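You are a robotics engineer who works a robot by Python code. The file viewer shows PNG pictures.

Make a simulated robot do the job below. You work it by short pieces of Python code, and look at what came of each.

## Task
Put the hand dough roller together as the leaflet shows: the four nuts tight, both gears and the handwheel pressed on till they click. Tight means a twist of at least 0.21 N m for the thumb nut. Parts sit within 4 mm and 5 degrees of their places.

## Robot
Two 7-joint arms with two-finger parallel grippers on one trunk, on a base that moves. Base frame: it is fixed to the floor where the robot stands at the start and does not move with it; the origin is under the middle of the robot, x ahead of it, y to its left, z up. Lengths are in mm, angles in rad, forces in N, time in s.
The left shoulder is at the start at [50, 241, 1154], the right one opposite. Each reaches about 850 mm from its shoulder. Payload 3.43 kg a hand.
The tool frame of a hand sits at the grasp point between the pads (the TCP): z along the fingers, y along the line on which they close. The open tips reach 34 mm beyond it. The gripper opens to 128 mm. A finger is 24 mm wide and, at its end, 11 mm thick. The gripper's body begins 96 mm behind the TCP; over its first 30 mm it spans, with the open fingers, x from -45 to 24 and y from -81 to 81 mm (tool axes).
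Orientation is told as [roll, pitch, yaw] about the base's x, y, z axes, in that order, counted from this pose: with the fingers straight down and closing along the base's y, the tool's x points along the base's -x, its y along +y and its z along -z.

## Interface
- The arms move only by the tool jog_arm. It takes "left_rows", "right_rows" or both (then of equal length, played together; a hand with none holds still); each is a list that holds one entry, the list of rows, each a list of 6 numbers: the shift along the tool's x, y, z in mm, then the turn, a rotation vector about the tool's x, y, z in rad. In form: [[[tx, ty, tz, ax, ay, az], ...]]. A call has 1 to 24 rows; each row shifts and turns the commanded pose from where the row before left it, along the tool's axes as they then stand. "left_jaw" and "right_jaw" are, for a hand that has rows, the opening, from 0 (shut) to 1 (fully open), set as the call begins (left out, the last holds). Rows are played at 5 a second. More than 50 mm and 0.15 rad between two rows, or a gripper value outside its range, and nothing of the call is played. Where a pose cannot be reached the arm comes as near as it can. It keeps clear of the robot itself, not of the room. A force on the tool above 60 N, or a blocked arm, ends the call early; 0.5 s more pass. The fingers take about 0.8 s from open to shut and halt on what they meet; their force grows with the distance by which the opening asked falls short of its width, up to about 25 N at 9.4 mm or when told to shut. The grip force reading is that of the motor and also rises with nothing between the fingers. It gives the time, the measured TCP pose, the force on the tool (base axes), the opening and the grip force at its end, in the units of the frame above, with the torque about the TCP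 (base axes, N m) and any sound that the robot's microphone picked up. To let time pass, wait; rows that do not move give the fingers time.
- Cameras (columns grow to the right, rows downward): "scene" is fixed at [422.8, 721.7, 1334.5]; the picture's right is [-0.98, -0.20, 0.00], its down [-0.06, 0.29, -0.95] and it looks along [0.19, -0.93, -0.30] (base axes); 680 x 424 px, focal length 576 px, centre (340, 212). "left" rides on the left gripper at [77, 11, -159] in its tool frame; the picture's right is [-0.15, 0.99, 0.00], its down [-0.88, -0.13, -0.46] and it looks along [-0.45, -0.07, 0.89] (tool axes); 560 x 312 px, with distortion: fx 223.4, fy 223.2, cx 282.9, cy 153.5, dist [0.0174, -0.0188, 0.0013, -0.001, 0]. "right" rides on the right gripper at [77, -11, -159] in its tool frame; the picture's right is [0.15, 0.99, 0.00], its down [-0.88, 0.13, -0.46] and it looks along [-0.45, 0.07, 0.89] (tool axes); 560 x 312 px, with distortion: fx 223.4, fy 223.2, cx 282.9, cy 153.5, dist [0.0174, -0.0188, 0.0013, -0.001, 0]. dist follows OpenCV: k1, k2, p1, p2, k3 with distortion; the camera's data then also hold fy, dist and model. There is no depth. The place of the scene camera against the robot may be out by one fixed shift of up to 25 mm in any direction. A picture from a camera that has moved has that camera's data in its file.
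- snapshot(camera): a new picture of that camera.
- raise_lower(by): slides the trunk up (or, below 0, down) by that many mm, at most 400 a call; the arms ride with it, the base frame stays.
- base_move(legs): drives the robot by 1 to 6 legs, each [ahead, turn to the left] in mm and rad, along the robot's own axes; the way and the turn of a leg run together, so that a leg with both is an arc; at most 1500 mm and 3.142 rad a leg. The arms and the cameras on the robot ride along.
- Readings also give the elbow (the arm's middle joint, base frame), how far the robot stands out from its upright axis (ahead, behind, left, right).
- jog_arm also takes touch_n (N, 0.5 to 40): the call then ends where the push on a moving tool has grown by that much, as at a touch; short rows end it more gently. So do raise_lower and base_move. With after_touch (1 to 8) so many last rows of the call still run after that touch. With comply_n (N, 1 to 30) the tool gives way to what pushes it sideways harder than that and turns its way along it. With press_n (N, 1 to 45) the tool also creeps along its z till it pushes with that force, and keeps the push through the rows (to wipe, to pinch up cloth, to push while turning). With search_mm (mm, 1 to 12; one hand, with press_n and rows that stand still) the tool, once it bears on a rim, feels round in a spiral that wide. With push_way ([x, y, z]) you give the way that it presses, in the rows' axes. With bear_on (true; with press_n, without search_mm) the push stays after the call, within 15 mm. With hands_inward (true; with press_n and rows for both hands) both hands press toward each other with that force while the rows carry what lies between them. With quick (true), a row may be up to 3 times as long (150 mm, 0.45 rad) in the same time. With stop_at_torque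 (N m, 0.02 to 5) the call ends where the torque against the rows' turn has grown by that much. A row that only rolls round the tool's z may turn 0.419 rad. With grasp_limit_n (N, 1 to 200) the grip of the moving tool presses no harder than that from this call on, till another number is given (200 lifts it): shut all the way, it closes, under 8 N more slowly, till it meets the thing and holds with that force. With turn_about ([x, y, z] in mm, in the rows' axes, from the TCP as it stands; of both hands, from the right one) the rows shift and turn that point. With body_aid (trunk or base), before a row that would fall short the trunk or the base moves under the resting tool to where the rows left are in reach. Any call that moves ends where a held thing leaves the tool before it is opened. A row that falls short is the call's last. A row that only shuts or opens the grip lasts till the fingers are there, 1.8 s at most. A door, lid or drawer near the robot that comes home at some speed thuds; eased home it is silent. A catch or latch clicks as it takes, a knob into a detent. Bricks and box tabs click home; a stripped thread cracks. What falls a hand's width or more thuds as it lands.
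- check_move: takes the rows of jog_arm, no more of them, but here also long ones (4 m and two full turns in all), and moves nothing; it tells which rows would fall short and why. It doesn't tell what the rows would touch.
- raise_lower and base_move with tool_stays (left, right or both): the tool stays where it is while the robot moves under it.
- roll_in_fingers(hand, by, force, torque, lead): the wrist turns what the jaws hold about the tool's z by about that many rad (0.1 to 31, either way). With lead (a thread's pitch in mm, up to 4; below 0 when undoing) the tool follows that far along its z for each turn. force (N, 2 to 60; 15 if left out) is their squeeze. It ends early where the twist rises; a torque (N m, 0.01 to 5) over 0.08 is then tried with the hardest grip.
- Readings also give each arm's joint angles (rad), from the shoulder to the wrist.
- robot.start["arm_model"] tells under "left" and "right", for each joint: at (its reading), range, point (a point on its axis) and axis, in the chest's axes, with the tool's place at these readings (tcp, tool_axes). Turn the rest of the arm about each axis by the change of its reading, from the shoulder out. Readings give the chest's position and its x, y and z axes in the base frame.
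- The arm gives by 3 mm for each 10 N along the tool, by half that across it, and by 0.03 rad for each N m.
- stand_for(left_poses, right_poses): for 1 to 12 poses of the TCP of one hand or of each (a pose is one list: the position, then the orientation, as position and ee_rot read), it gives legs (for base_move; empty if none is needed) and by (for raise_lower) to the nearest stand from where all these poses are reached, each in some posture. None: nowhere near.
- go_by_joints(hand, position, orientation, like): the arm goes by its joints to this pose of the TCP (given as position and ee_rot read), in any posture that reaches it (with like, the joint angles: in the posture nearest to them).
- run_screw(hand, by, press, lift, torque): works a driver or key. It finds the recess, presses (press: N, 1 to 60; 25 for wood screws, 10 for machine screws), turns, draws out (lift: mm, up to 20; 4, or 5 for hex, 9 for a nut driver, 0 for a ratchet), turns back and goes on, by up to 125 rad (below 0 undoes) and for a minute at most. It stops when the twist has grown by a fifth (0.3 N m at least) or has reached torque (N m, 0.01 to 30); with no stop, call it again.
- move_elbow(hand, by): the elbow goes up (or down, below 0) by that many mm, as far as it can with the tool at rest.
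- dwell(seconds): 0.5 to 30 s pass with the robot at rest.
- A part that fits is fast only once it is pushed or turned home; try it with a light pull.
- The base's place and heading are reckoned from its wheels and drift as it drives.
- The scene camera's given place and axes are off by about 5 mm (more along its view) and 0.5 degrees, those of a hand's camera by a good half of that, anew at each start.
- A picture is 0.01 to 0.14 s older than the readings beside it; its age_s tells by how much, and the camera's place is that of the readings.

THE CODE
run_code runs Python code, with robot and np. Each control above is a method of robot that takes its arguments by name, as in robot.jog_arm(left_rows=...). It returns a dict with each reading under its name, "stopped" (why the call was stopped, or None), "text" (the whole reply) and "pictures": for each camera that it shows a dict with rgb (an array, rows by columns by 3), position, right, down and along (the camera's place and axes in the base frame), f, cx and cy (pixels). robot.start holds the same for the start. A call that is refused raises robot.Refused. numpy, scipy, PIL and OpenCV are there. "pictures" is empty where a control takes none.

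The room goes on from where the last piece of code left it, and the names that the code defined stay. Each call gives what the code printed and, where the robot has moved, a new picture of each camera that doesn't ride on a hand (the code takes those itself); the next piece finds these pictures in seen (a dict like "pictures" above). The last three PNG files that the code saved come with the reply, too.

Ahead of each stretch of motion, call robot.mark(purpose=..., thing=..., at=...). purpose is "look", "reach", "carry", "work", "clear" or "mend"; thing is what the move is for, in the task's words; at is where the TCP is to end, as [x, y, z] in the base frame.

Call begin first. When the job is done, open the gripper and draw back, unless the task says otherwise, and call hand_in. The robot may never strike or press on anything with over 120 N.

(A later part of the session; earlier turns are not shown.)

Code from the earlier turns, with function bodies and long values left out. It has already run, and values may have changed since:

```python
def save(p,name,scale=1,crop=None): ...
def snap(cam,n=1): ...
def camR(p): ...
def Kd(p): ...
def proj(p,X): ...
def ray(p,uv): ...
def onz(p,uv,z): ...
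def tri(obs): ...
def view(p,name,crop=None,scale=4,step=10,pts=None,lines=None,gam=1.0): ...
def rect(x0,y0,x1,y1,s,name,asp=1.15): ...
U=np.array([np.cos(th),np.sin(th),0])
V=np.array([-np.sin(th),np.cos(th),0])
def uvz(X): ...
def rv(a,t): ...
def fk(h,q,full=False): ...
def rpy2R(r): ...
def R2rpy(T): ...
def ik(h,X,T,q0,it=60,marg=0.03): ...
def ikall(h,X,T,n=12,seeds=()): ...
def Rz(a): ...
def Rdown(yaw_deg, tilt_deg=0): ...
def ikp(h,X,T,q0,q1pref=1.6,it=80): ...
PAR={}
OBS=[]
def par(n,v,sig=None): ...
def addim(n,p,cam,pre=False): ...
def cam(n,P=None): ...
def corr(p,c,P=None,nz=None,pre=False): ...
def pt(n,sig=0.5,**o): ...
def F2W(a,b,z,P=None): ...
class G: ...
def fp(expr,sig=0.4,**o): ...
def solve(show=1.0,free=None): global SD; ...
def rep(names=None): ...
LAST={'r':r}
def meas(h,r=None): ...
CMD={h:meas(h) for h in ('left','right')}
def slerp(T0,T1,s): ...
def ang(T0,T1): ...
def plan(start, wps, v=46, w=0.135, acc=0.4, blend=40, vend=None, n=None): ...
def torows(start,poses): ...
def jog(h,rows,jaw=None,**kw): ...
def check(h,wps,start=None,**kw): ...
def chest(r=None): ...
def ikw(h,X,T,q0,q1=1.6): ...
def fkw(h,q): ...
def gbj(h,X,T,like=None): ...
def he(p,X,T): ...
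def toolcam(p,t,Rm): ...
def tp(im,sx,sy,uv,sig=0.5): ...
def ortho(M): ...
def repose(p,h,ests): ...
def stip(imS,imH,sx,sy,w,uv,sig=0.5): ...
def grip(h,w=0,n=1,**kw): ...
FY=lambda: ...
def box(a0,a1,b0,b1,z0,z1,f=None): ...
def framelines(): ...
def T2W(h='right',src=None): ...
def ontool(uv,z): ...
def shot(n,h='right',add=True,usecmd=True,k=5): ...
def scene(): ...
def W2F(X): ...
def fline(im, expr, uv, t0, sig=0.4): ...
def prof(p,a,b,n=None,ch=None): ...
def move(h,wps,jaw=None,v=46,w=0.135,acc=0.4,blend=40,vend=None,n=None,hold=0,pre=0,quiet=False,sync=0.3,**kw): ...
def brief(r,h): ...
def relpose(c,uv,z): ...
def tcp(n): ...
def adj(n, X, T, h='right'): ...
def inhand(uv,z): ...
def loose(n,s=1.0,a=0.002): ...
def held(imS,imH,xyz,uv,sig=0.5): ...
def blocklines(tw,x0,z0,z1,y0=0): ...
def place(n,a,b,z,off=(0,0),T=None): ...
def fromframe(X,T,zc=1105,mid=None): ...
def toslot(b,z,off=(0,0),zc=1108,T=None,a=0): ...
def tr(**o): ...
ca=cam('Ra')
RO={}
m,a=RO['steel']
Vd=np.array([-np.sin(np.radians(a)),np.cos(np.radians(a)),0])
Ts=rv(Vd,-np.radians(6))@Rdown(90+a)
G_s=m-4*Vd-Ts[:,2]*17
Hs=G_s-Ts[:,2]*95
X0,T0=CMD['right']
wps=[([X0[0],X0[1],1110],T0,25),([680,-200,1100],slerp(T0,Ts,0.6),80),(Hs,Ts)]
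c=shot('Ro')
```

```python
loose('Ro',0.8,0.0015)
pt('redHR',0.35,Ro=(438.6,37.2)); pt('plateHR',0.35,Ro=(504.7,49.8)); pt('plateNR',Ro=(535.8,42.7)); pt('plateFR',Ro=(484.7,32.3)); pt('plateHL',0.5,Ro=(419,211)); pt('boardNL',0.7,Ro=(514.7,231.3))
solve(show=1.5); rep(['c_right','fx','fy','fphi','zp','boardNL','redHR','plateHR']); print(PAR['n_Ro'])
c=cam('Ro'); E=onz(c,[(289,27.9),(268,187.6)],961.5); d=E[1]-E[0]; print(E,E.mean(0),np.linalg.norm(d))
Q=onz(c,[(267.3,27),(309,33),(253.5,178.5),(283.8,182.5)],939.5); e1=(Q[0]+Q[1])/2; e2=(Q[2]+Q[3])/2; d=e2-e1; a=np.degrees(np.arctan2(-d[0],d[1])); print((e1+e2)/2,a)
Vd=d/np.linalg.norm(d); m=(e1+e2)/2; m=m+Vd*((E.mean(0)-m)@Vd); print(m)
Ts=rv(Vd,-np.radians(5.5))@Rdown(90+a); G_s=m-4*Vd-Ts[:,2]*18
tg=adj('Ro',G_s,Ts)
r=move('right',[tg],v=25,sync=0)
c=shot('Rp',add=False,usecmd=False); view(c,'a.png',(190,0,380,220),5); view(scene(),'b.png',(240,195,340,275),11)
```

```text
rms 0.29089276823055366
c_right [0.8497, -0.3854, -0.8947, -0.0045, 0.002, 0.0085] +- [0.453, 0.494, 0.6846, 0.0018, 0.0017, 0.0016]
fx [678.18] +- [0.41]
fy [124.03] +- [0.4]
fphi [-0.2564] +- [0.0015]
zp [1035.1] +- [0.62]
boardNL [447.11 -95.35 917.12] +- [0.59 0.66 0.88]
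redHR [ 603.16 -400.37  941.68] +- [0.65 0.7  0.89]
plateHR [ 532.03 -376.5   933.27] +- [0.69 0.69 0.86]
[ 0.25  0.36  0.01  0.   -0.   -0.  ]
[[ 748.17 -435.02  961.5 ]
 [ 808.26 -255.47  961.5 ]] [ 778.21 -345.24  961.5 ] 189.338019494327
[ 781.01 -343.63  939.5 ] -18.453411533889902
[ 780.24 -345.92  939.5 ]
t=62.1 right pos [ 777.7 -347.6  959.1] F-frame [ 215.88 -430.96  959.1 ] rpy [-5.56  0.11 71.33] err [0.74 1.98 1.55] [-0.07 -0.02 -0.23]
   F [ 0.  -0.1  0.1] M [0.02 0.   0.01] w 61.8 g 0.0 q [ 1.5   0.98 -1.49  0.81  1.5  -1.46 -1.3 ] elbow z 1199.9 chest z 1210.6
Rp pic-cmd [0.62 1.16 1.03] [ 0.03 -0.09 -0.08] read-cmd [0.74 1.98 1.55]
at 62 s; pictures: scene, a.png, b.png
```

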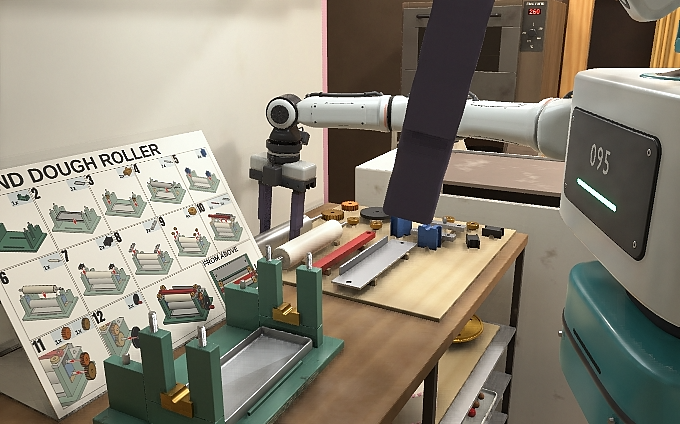

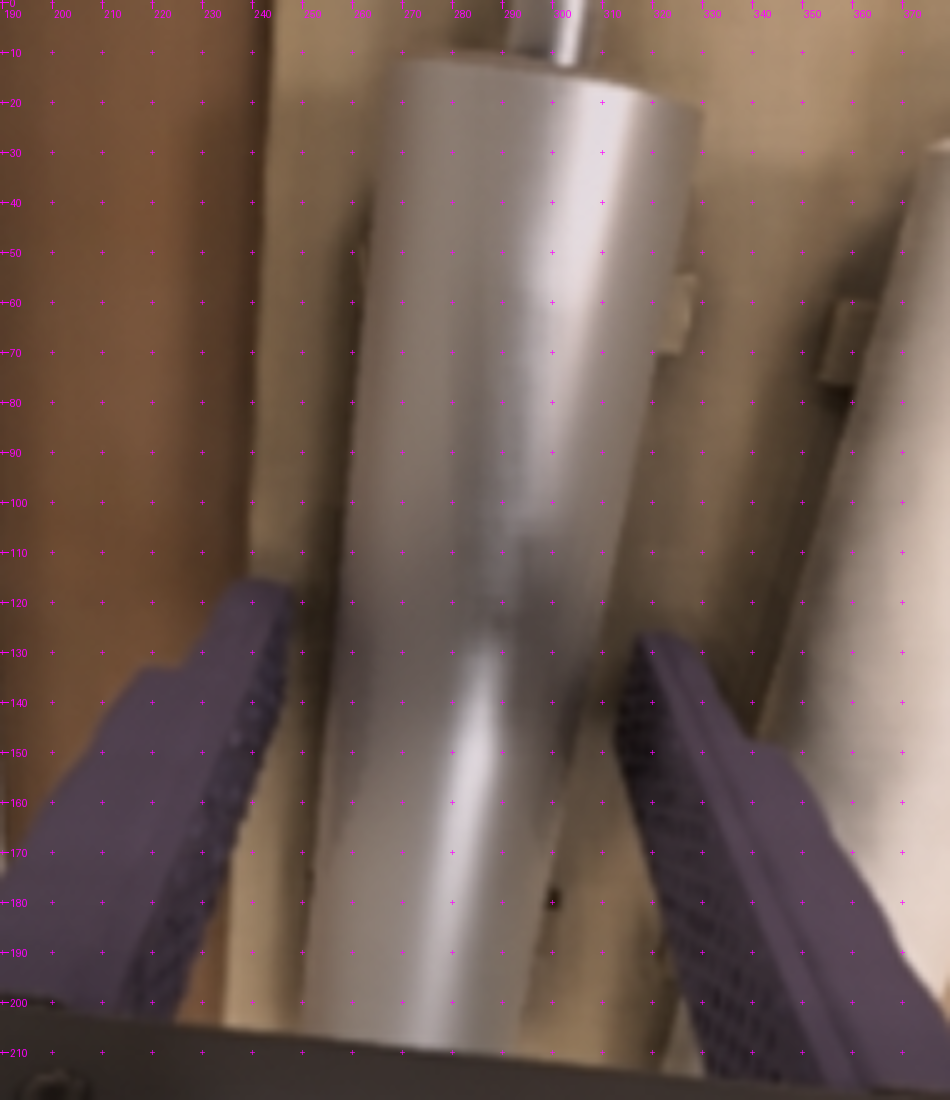

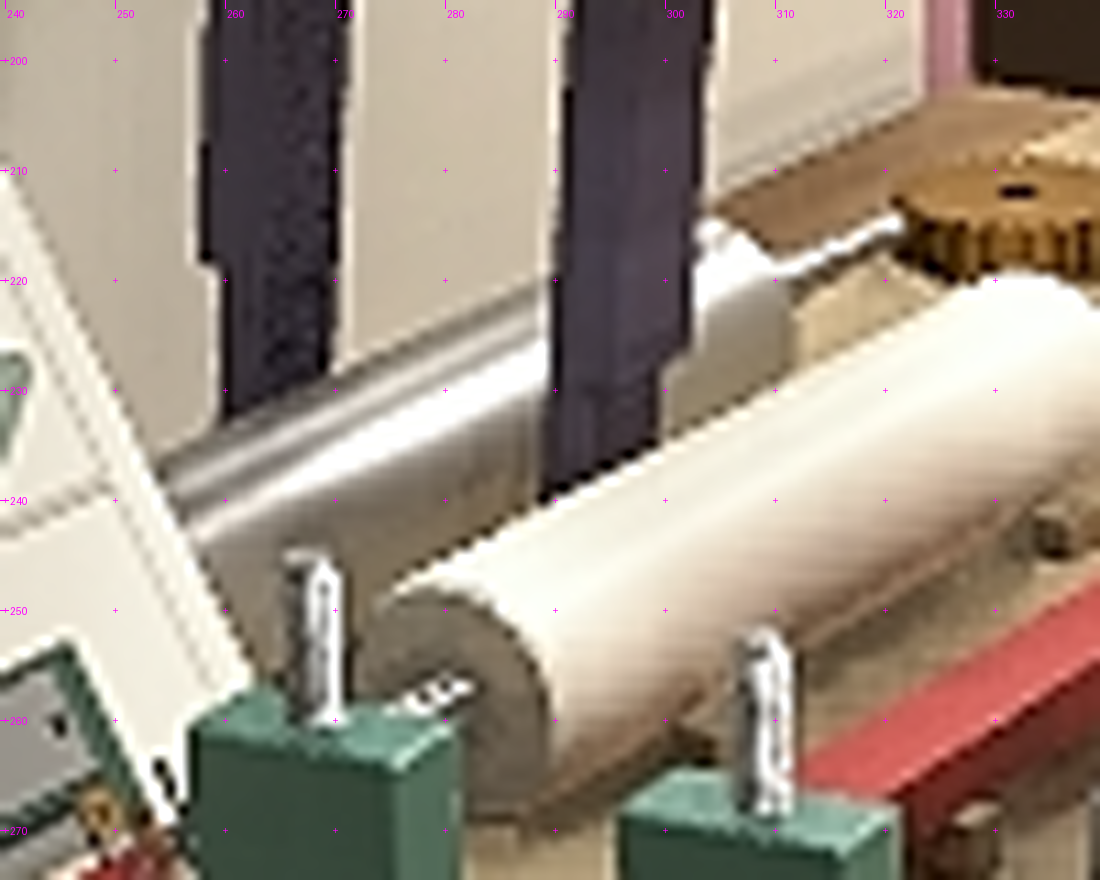

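```python
r=grip('right',0)
c1=shot('Rq',add=False,usecmd=False)
def uv2w(u,v,z): return U*u+V*v+np.array([0,0,z])
X0,T0=CMD['right']; Tt=Rdown(90+FY()); u0,v0,_=uvz(X0)
wps=[(X0+np.array([0,0,85])-U*8,T0,30),(uv2w(680,v0+10,1115),slerp(T0,Tt,0.7),70),(F2W(0,-3,1115),Tt)]
check('right',wps)
robot.mark(purpose='carry',thing='steel roller',at=F2W(0,-3,990).tolist())
r=move('right',wps,v=42,sync=0)
c=shot('Rr',usecmd=False); cs=scene(); view(c1,'a.png',(190,0,380,220),5); view(c,'b.png',(190,0,380,220),5); view(cs,'c.png',(130,205,350,345),7)
```

```text
t=63.3 right pos [ 777.8 -347.5  959.4] F-frame [ 215.95 -430.84  959.4 ] rpy [-5.56  0.   71.33] err [0.84 2.08 1.85] [ 0.03 -0.06 -0.23]
   F [ 0.5 -0.2  0.1] M [-0.03 -0.02  0.01] w 43.3 g 25.2 q [ 1.5   0.98 -1.49  0.81  1.5  -1.46 -1.3 ] elbow z 1199.9 chest z 1210.6
Rq pic-cmd [0.64 1.28 1.35] [ 0.03 -0.1  -0.07] read-cmd [0.84 2.08 1.85]
17 rows: every row is in reach
t=67.9 right pos [ 680.9  121.6 1116.8] F-frame [   3.24   -1.66 1116.8 ] rpy [-0.23 -0.23 75.11] err [3.48 0.47 1.8 ] [ 0.16 -0.28 -0.19]
   F [ 0.5 -0.2 -8.8] M [ 0.05 -0.01 -0.02] w 43.3 g 25.0 q [ 1.79  0.36 -1.44  1.35  1.73 -1.81 -0.17] elbow z 1280.1 chest z 1210.2
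Rr pic-cmd [2.19 0.77 1.57] [ 0.1  -0.22 -0.26] read-cmd [3.48 0.47 1.8 ]
at 68 s; pictures: scene, a.png, b.png, c.png
```

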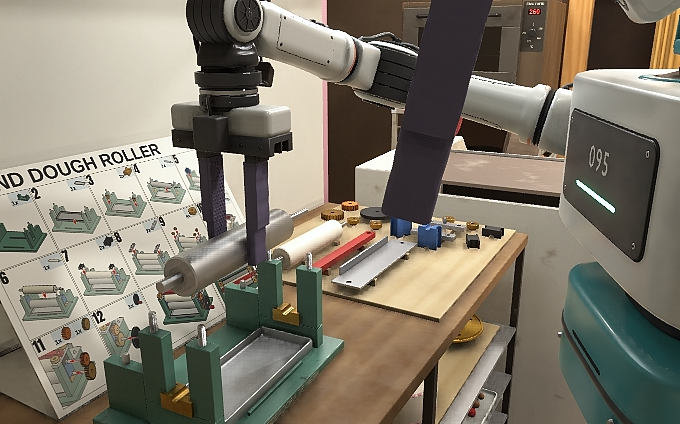

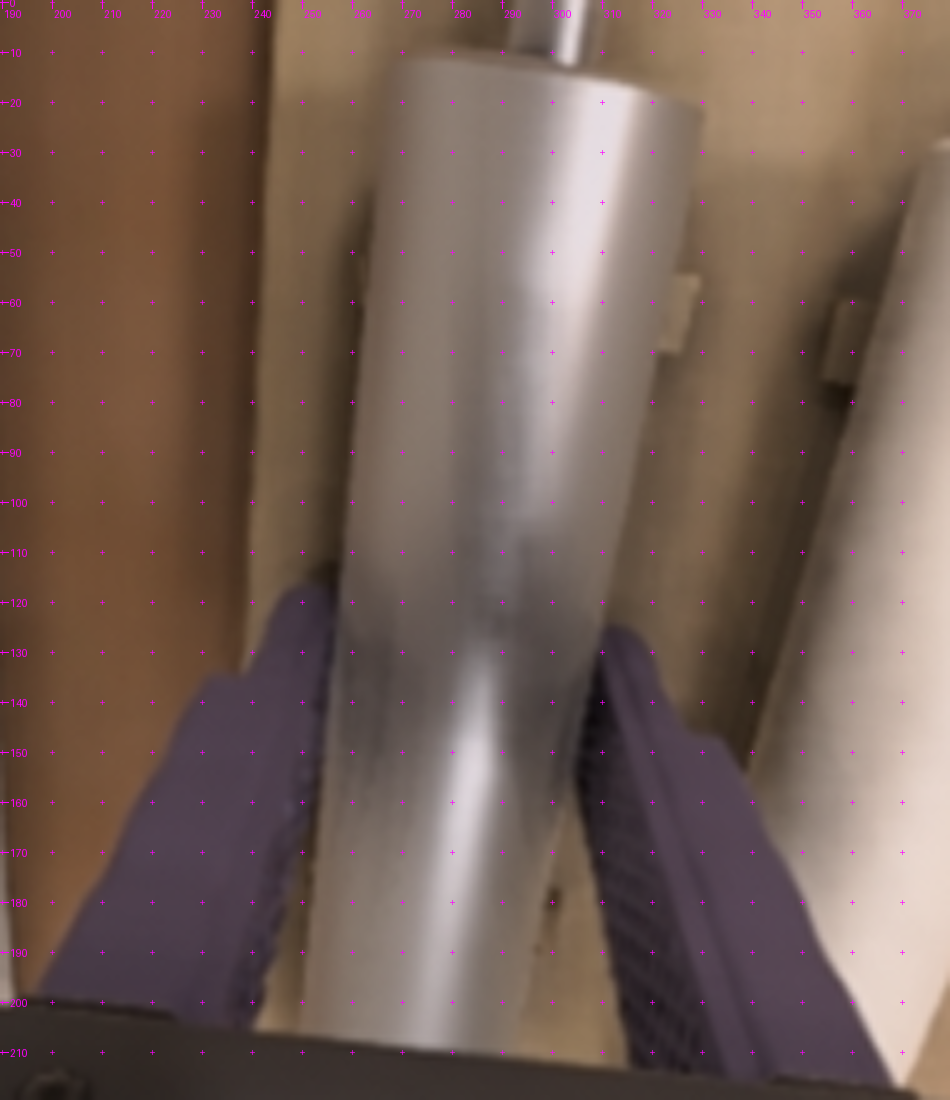

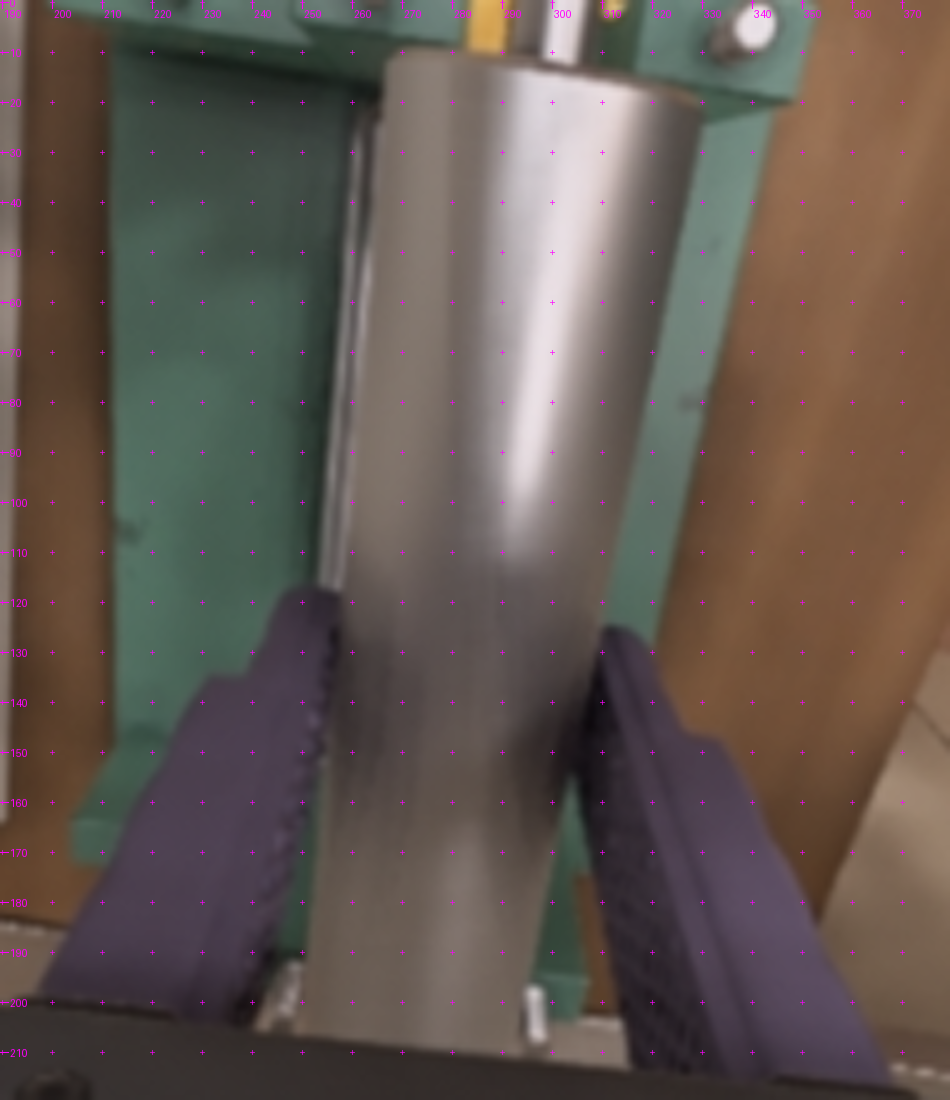

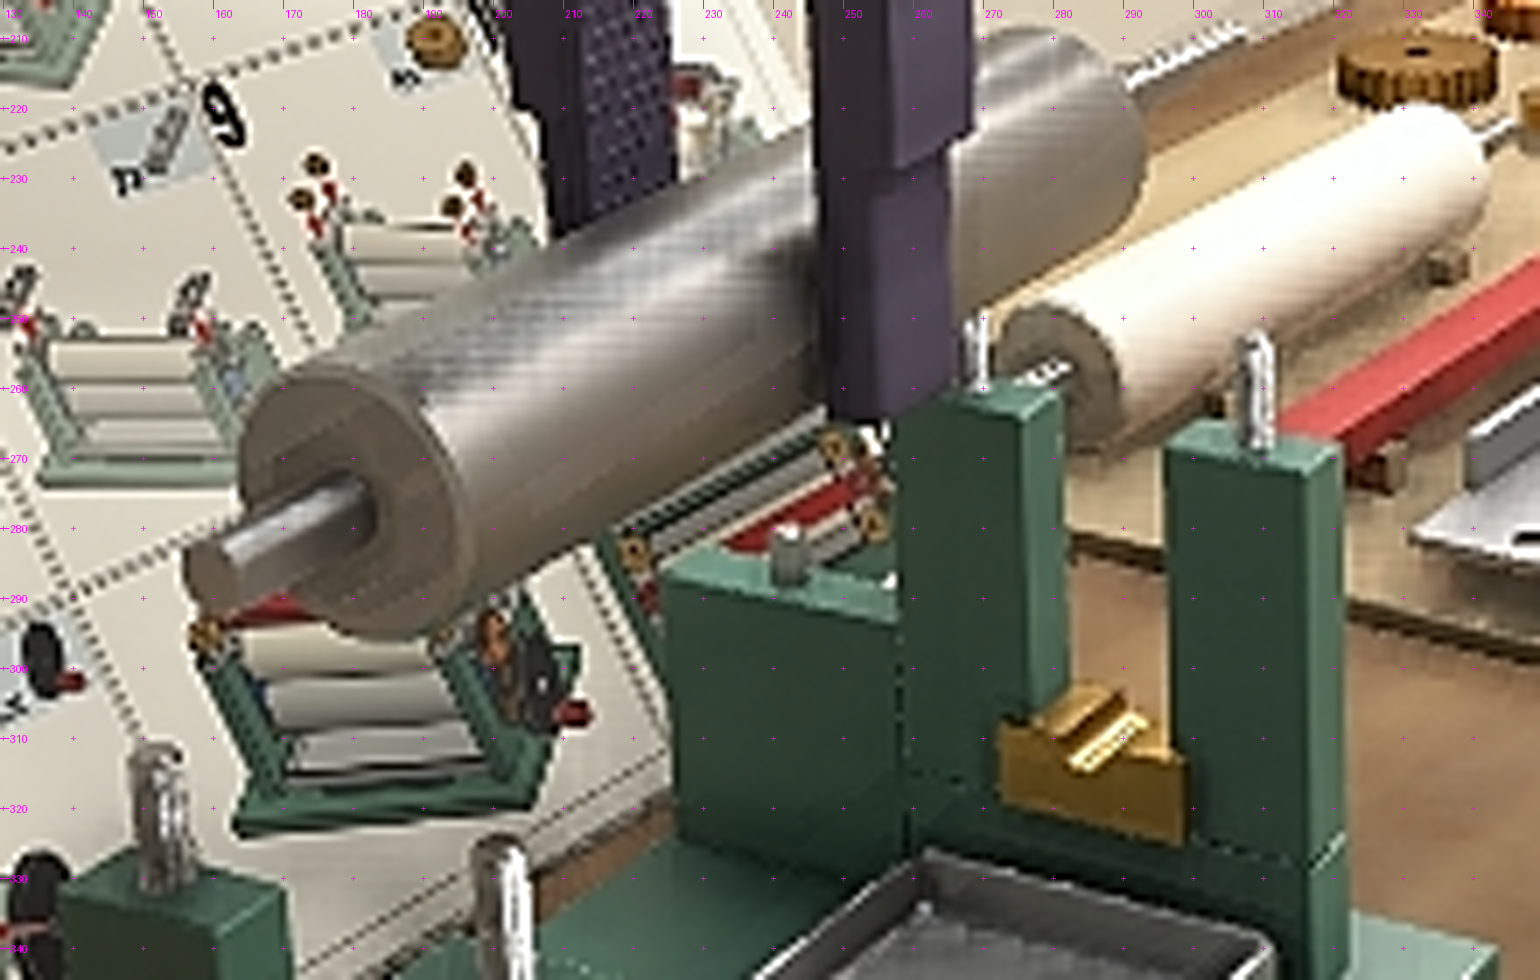

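```python
loose('Rr',1.0)
fp('-sa,-W,zst',0.5,Rr=(340.2,5)); fp('-P,-W+T,zp',0.6,Rr=(347.8,19.8)); fp('-st,-W+T,zp',0.6,Rr=(316,14.7)); fp('-sa,W,zst',0.7,Rr=(297,207)); pt('stainN',0.5,Rr=(327.7,80.2)); pt('stainF',0.6,Rr=(215,105.7)); fp('aR,W-T,zrw',0.7,Rr=(204,163)); fp('-P,W-T,zp',0.7,Rr=(306.7,195.5))
stip('S','Rr',-1,1,43.3,(248,264),0.6)
solve(show=1.3); X,T=tcp('Rr'); print(W2F(X),np.degrees(R2rpy(T)),PAR['n_Rr'],FY())
Q=inhand([(299,13.0)],-2); Q=inhand([(266.3,13),(330.5,21),(250.3,205),(292.6,209)],20)
cs=dict(cam('S'),rgb=cs['rgb'])
def onaxis(c,uv,P0,d):
    v=ray(c,uv); A=np.c_[d,-v]; s=np.linalg.lstsq(A,c['position']-P0,rcond=None)[0]; return s[0],T.T@(c['position']+v*s[1]-(P0+d*s[0]))
for uv in [(179.6,276.5),(160.2,286.3),(308,210)]: print(onaxis(cs,uv,X+T@np.array([0,0,20.]),T[:,0]))
def circ(C,ax,r,n=24):
    ax=ax/np.linalg.norm(ax); e=np.cross(ax,[0.3,0.5,0.8]); e/=np.linalg.norm(e); f=np.cross(ax,e); return [C+r*(np.cos(t)*e+np.sin(t)*f) for t in np.linspace(0,2*np.pi,n+1)]
xr=inhand([(299,13.0)],-2)[0,0]
view(cs,'c.png',(140,200,320,305),8,lines=[circ(X+T@np.array([x,0,20.]),T[:,0],r_) for x,r_ in ((xr,22),(xr-190,22),(xr-220,5),(xr+68,4))])
```

```text
res L0 trayNL [-0.25  1.38]
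  res Rr -sa,W,zst [-0.72  2.01]
rms 0.30549335101383296
[   2.34   -1.7  1117.39] [-0.18 -0.2  75.13] [-0.23 -0.02  0.7   0.    0.    0.  ] -14.707530425722357
in hand [[92.6, -1.7, -2.0]] mean [92.62 -1.7  -2.  ]
in hand [[91.5, -22.5, 20.0], [93.1, 21.9, 20.0], [-77.1, -21.1, 20.0], [-76.5, 22.6, 20.0]] mean [ 7.75  0.22 20.  ]
(np.float64(-97.87840177809916), array([0.  , 0.19, 0.32]))
(np.float64(-125.3970508780043), array([0.  , 0.02, 0.03]))
(np.float64(167.14437866604678), array([0.  , 0.84, 1.36]))
in hand [[92.6, -1.7, -2.0]] mean [92.62 -1.7  -2.  ]
at 68 s; pictures: c.png
```

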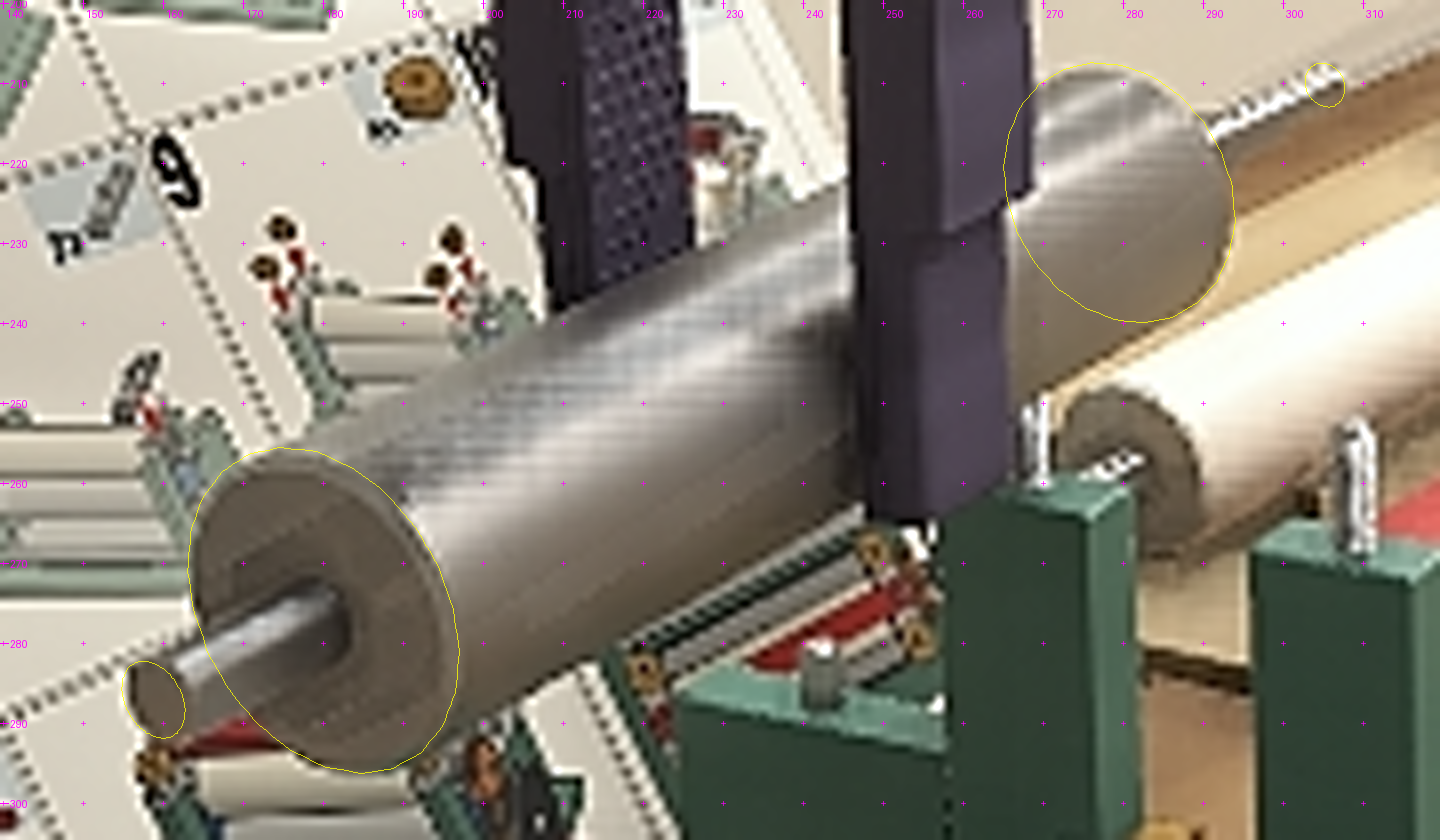

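```python
OBS[:]=[o for o in OBS if not(o[0]=='Rr' and not isinstance(o[1],str) and o[1].name=='-sa,W,zst')]
CMD['right']=tcp('Rr')
Tt=Rdown(90+FY()-0.15); off=(-2.5,0.2)
t1=place('Rr',0,0,1095,off,Tt); t2=place('Rr',0,0,1016,off,Tt); t3=place('Rr',0,0,982,off,Tt)
r=move('right',[(*t1,8),t2],v=24,sync=0)
c=shot('Rs',add=False); 
r=move('right',[t3],v=4,acc=0.6,touch_n=9)
cs=scene(); view(cs,'c.png',(140,260,330,424),8); view(shot('Rt',add=False),'a.png',(190,0,380,220),5)
```

```text
t=69.8 right pos [ 677.9  121.3 1015.9] F-frame [   0.4    -2.65 1015.9 ] rpy [ 0.29  0.17 74.94] err [ 0.16 -0.2  -0.1 ] [-0.09  0.32 -0.2 ]
   F [ 0.3 -0.2 -7.8] M [0.   0.03 0.03] w 43.3 g 24.8 q [ 1.63  0.4  -1.53  1.46  1.62 -1.64 -0.13] elbow z 1227.4 chest z 1211.5
Rs pic-cmd [-1.5  -0.26 -0.68] [-0.03  0.21 -0.05] read-cmd [ 0.16 -0.2  -0.1 ]
t=72.2 right pos [676.8 123.1 990.8] F-frame [ -1.12  -1.19 990.8 ] rpy [ 0.29  0.06 74.94] err [-0.94  1.6   0.  ] [ 0.02  0.29 -0.2 ]
   F [-0.6  0.1 -7.2] M [ 0.11 -0.01  0.06] w 43.3 g 24.8 q [ 1.59  0.4  -1.54  1.46  1.58 -1.61 -0.13] elbow z 1218.0 chest z 1211.4
   >> stopped in row 10 (right hand): the force on the tool changed by as much as was asked; the commanded pose now lies on the row's line, as far along as the tool got
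Rt pic-cmd [0.98 0.97 0.58] [ 0.02  0.26 -0.13] read-cmd [-0.94  1.6   0.  ]
at 72 s; pictures: scene, c.png, a.png
```

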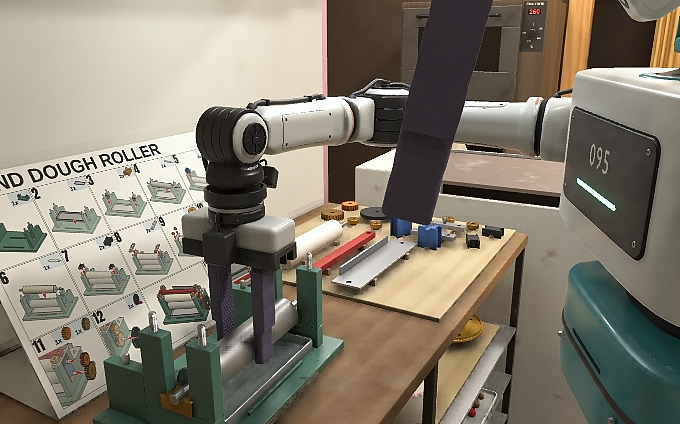

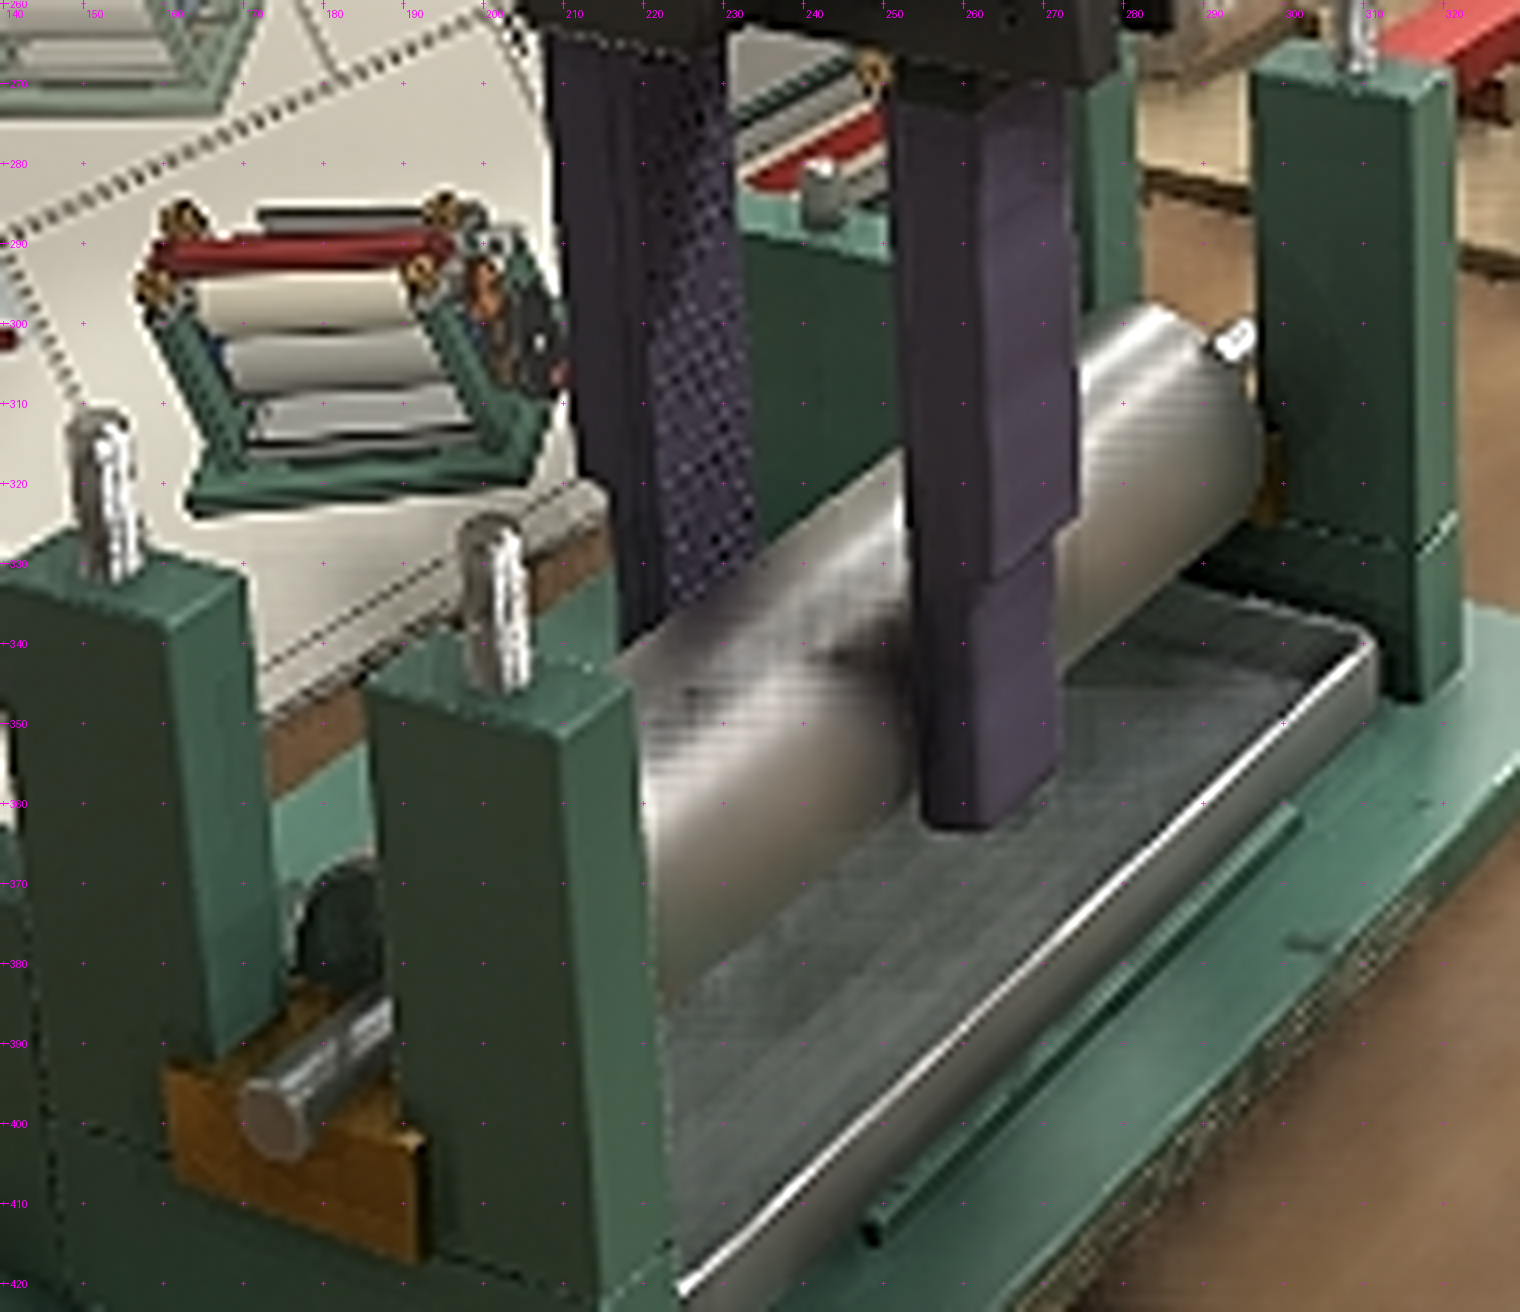

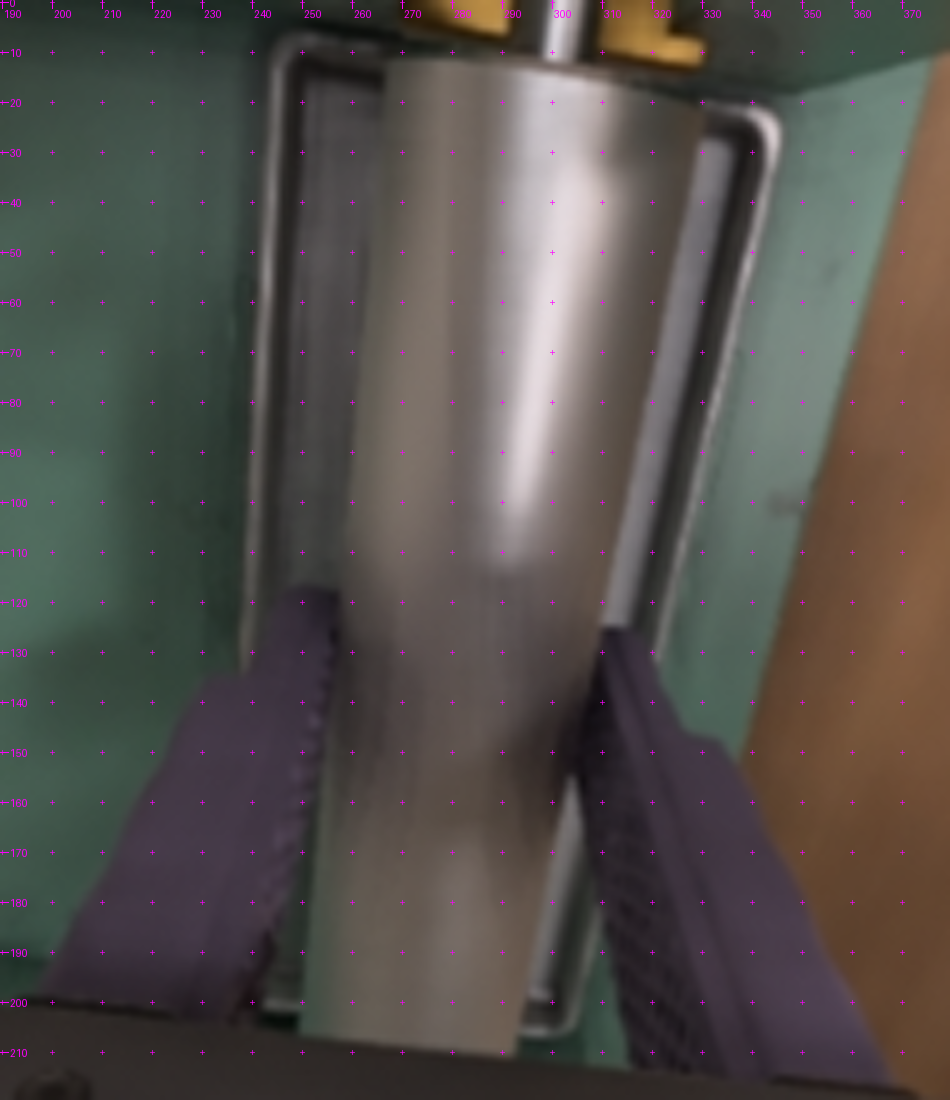

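```python
ca=cam('Ra')
print(tr(Ra=(128.5,42.3),S=(417.8,225.3),R0=(229,181.7)))
print(tr(Ra=(86.5,43),S=(411.3,214.3)))
for n,uv in dict(b1=[(124.5,12.5),(137,21.5),(128.5,42.3),(116.5,32.7)],b2=[(79,50),(86.5,43),(105,63.5),(98,70)]).items():
    Q=onz(ca,uv,963); d=Q[2]+Q[3]-Q[0]-Q[1]; print(n,Q.mean(0),Q.round(1).tolist(),np.degrees(np.arctan2(d[1],d[0])),np.linalg.norm(d)/2)
rep(['cap1n','cap1f','cap2n','cap2f','plateNR','plateFR','nut4','nut3'])
view(cam('R0'),'a.png',(175,135,255,210),13)
```

```text
[ 501.89 -402.58  962.18] [array([0.2, 0.3]), array([0.4, 0.1]), array([-0.2,  0.2])]
[ 501.89 -402.58  962.18]
[ 521.23 -474.93  962.25] [array([-0. ,  0.2]), array([0.2, 0. ])]
[ 521.23 -474.93  962.25]
b1 [ 478.37 -404.78  963.  ] [[456.3, -407.3, 963.0], [464.8, -387.4, 963.0], [501.4, -402.5, 963.0], [491.0, -421.9, 963.0]] -22.60960217272507 38.61761550976112
b2 [ 542.13 -466.77  963.  ] [[536.0, -488.7, 963.0], [520.7, -474.3, 963.0], [548.4, -445.3, 963.0], [563.4, -458.7, 963.0]] 46.97648908241702 40.38515739024784
cap1n [ 442.33 -430.35  937.73] +- [0.85 0.97 1.2 ]
cap1f [ 502.83 -451.14  938.06] +- [1.01 1.27 1.67]
cap2n [ 420.98 -497.7   937.38] +- [1.03 2.24 1.6 ]
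cap2f [ 481.26 -518.21  937.17] +- [0.95 1.68 1.48]
plateNR [ 501.55 -378.89  932.88] +- [0.75 0.76 0.94]
plateFR [ 554.42 -396.53  932.71] +- [0.86 0.78 1.19]
nut4 [ 601.21 -499.72  930.82] +- [1.01 1.7  1.5 ]
nut3 [ 656.71 -520.24  931.01] +- [1.15 1.82 1.56]
at 72 s; pictures: a.png
```

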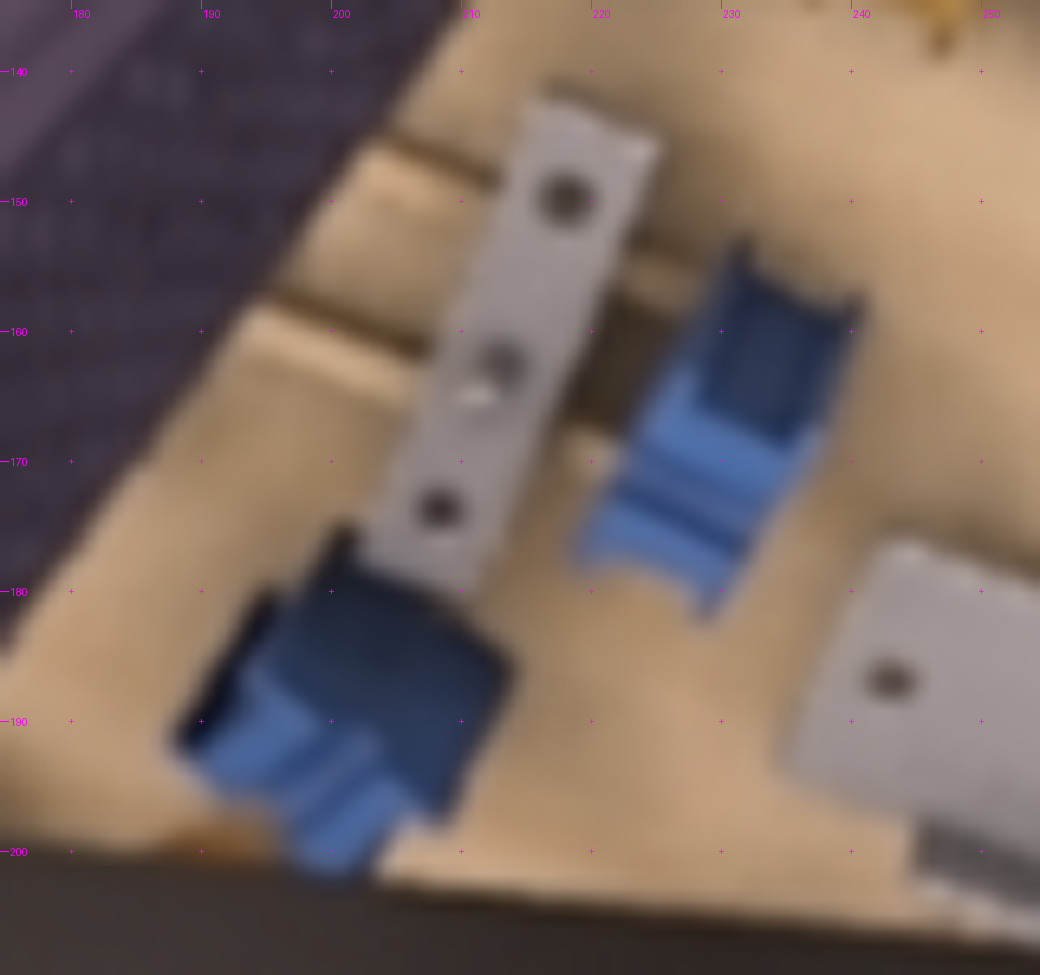

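```python
robot.mark(purpose='clear',thing='steel roller',at=[677,123,1105])
r=move('right',[([CMD['right'][0][0],CMD['right'][0][1],1060],CMD['right'][1])],jaw=60,pre=2,vend=0.9,quiet=True,sync=0)
robot.mark(purpose='reach',thing='blue spacer block',at=[478,-404.5,976])
r=move('right',fromframe([478,-404.5,1006],Rdown(-21),zc=1112),v=49,jaw=33,sync=0)
c=shot('Ru',add=False,usecmd=False); view(c,'a.png',(150,70,330,210),8); csF=scene(); view(csF,'c.png',(140,260,330,424),7)
```

```text
t=78.3 right pos [ 475.9 -402.  1007.7] F-frame [ -62.12 -560.09 1007.7 ] rpy [ -0.11   0.11 -20.8 ] err [-2.1  2.5  1.7] [-0.07  0.15  0.2 ]
   F [ 0.4 -0.1  0.6] M [-0.02  0.    0.  ] w 33.4 g 0.0 q [ 1.62  1.96 -1.5   1.84  1.58 -1.69  0.37] elbow z 1208.1 chest z 1212.2
Ru pic-cmd [-3.88  1.79  1.6 ] [-0.07  0.17  0.22] read-cmd [-2.1  2.5  1.7]
at 78 s; pictures: scene, a.png, c.png
```

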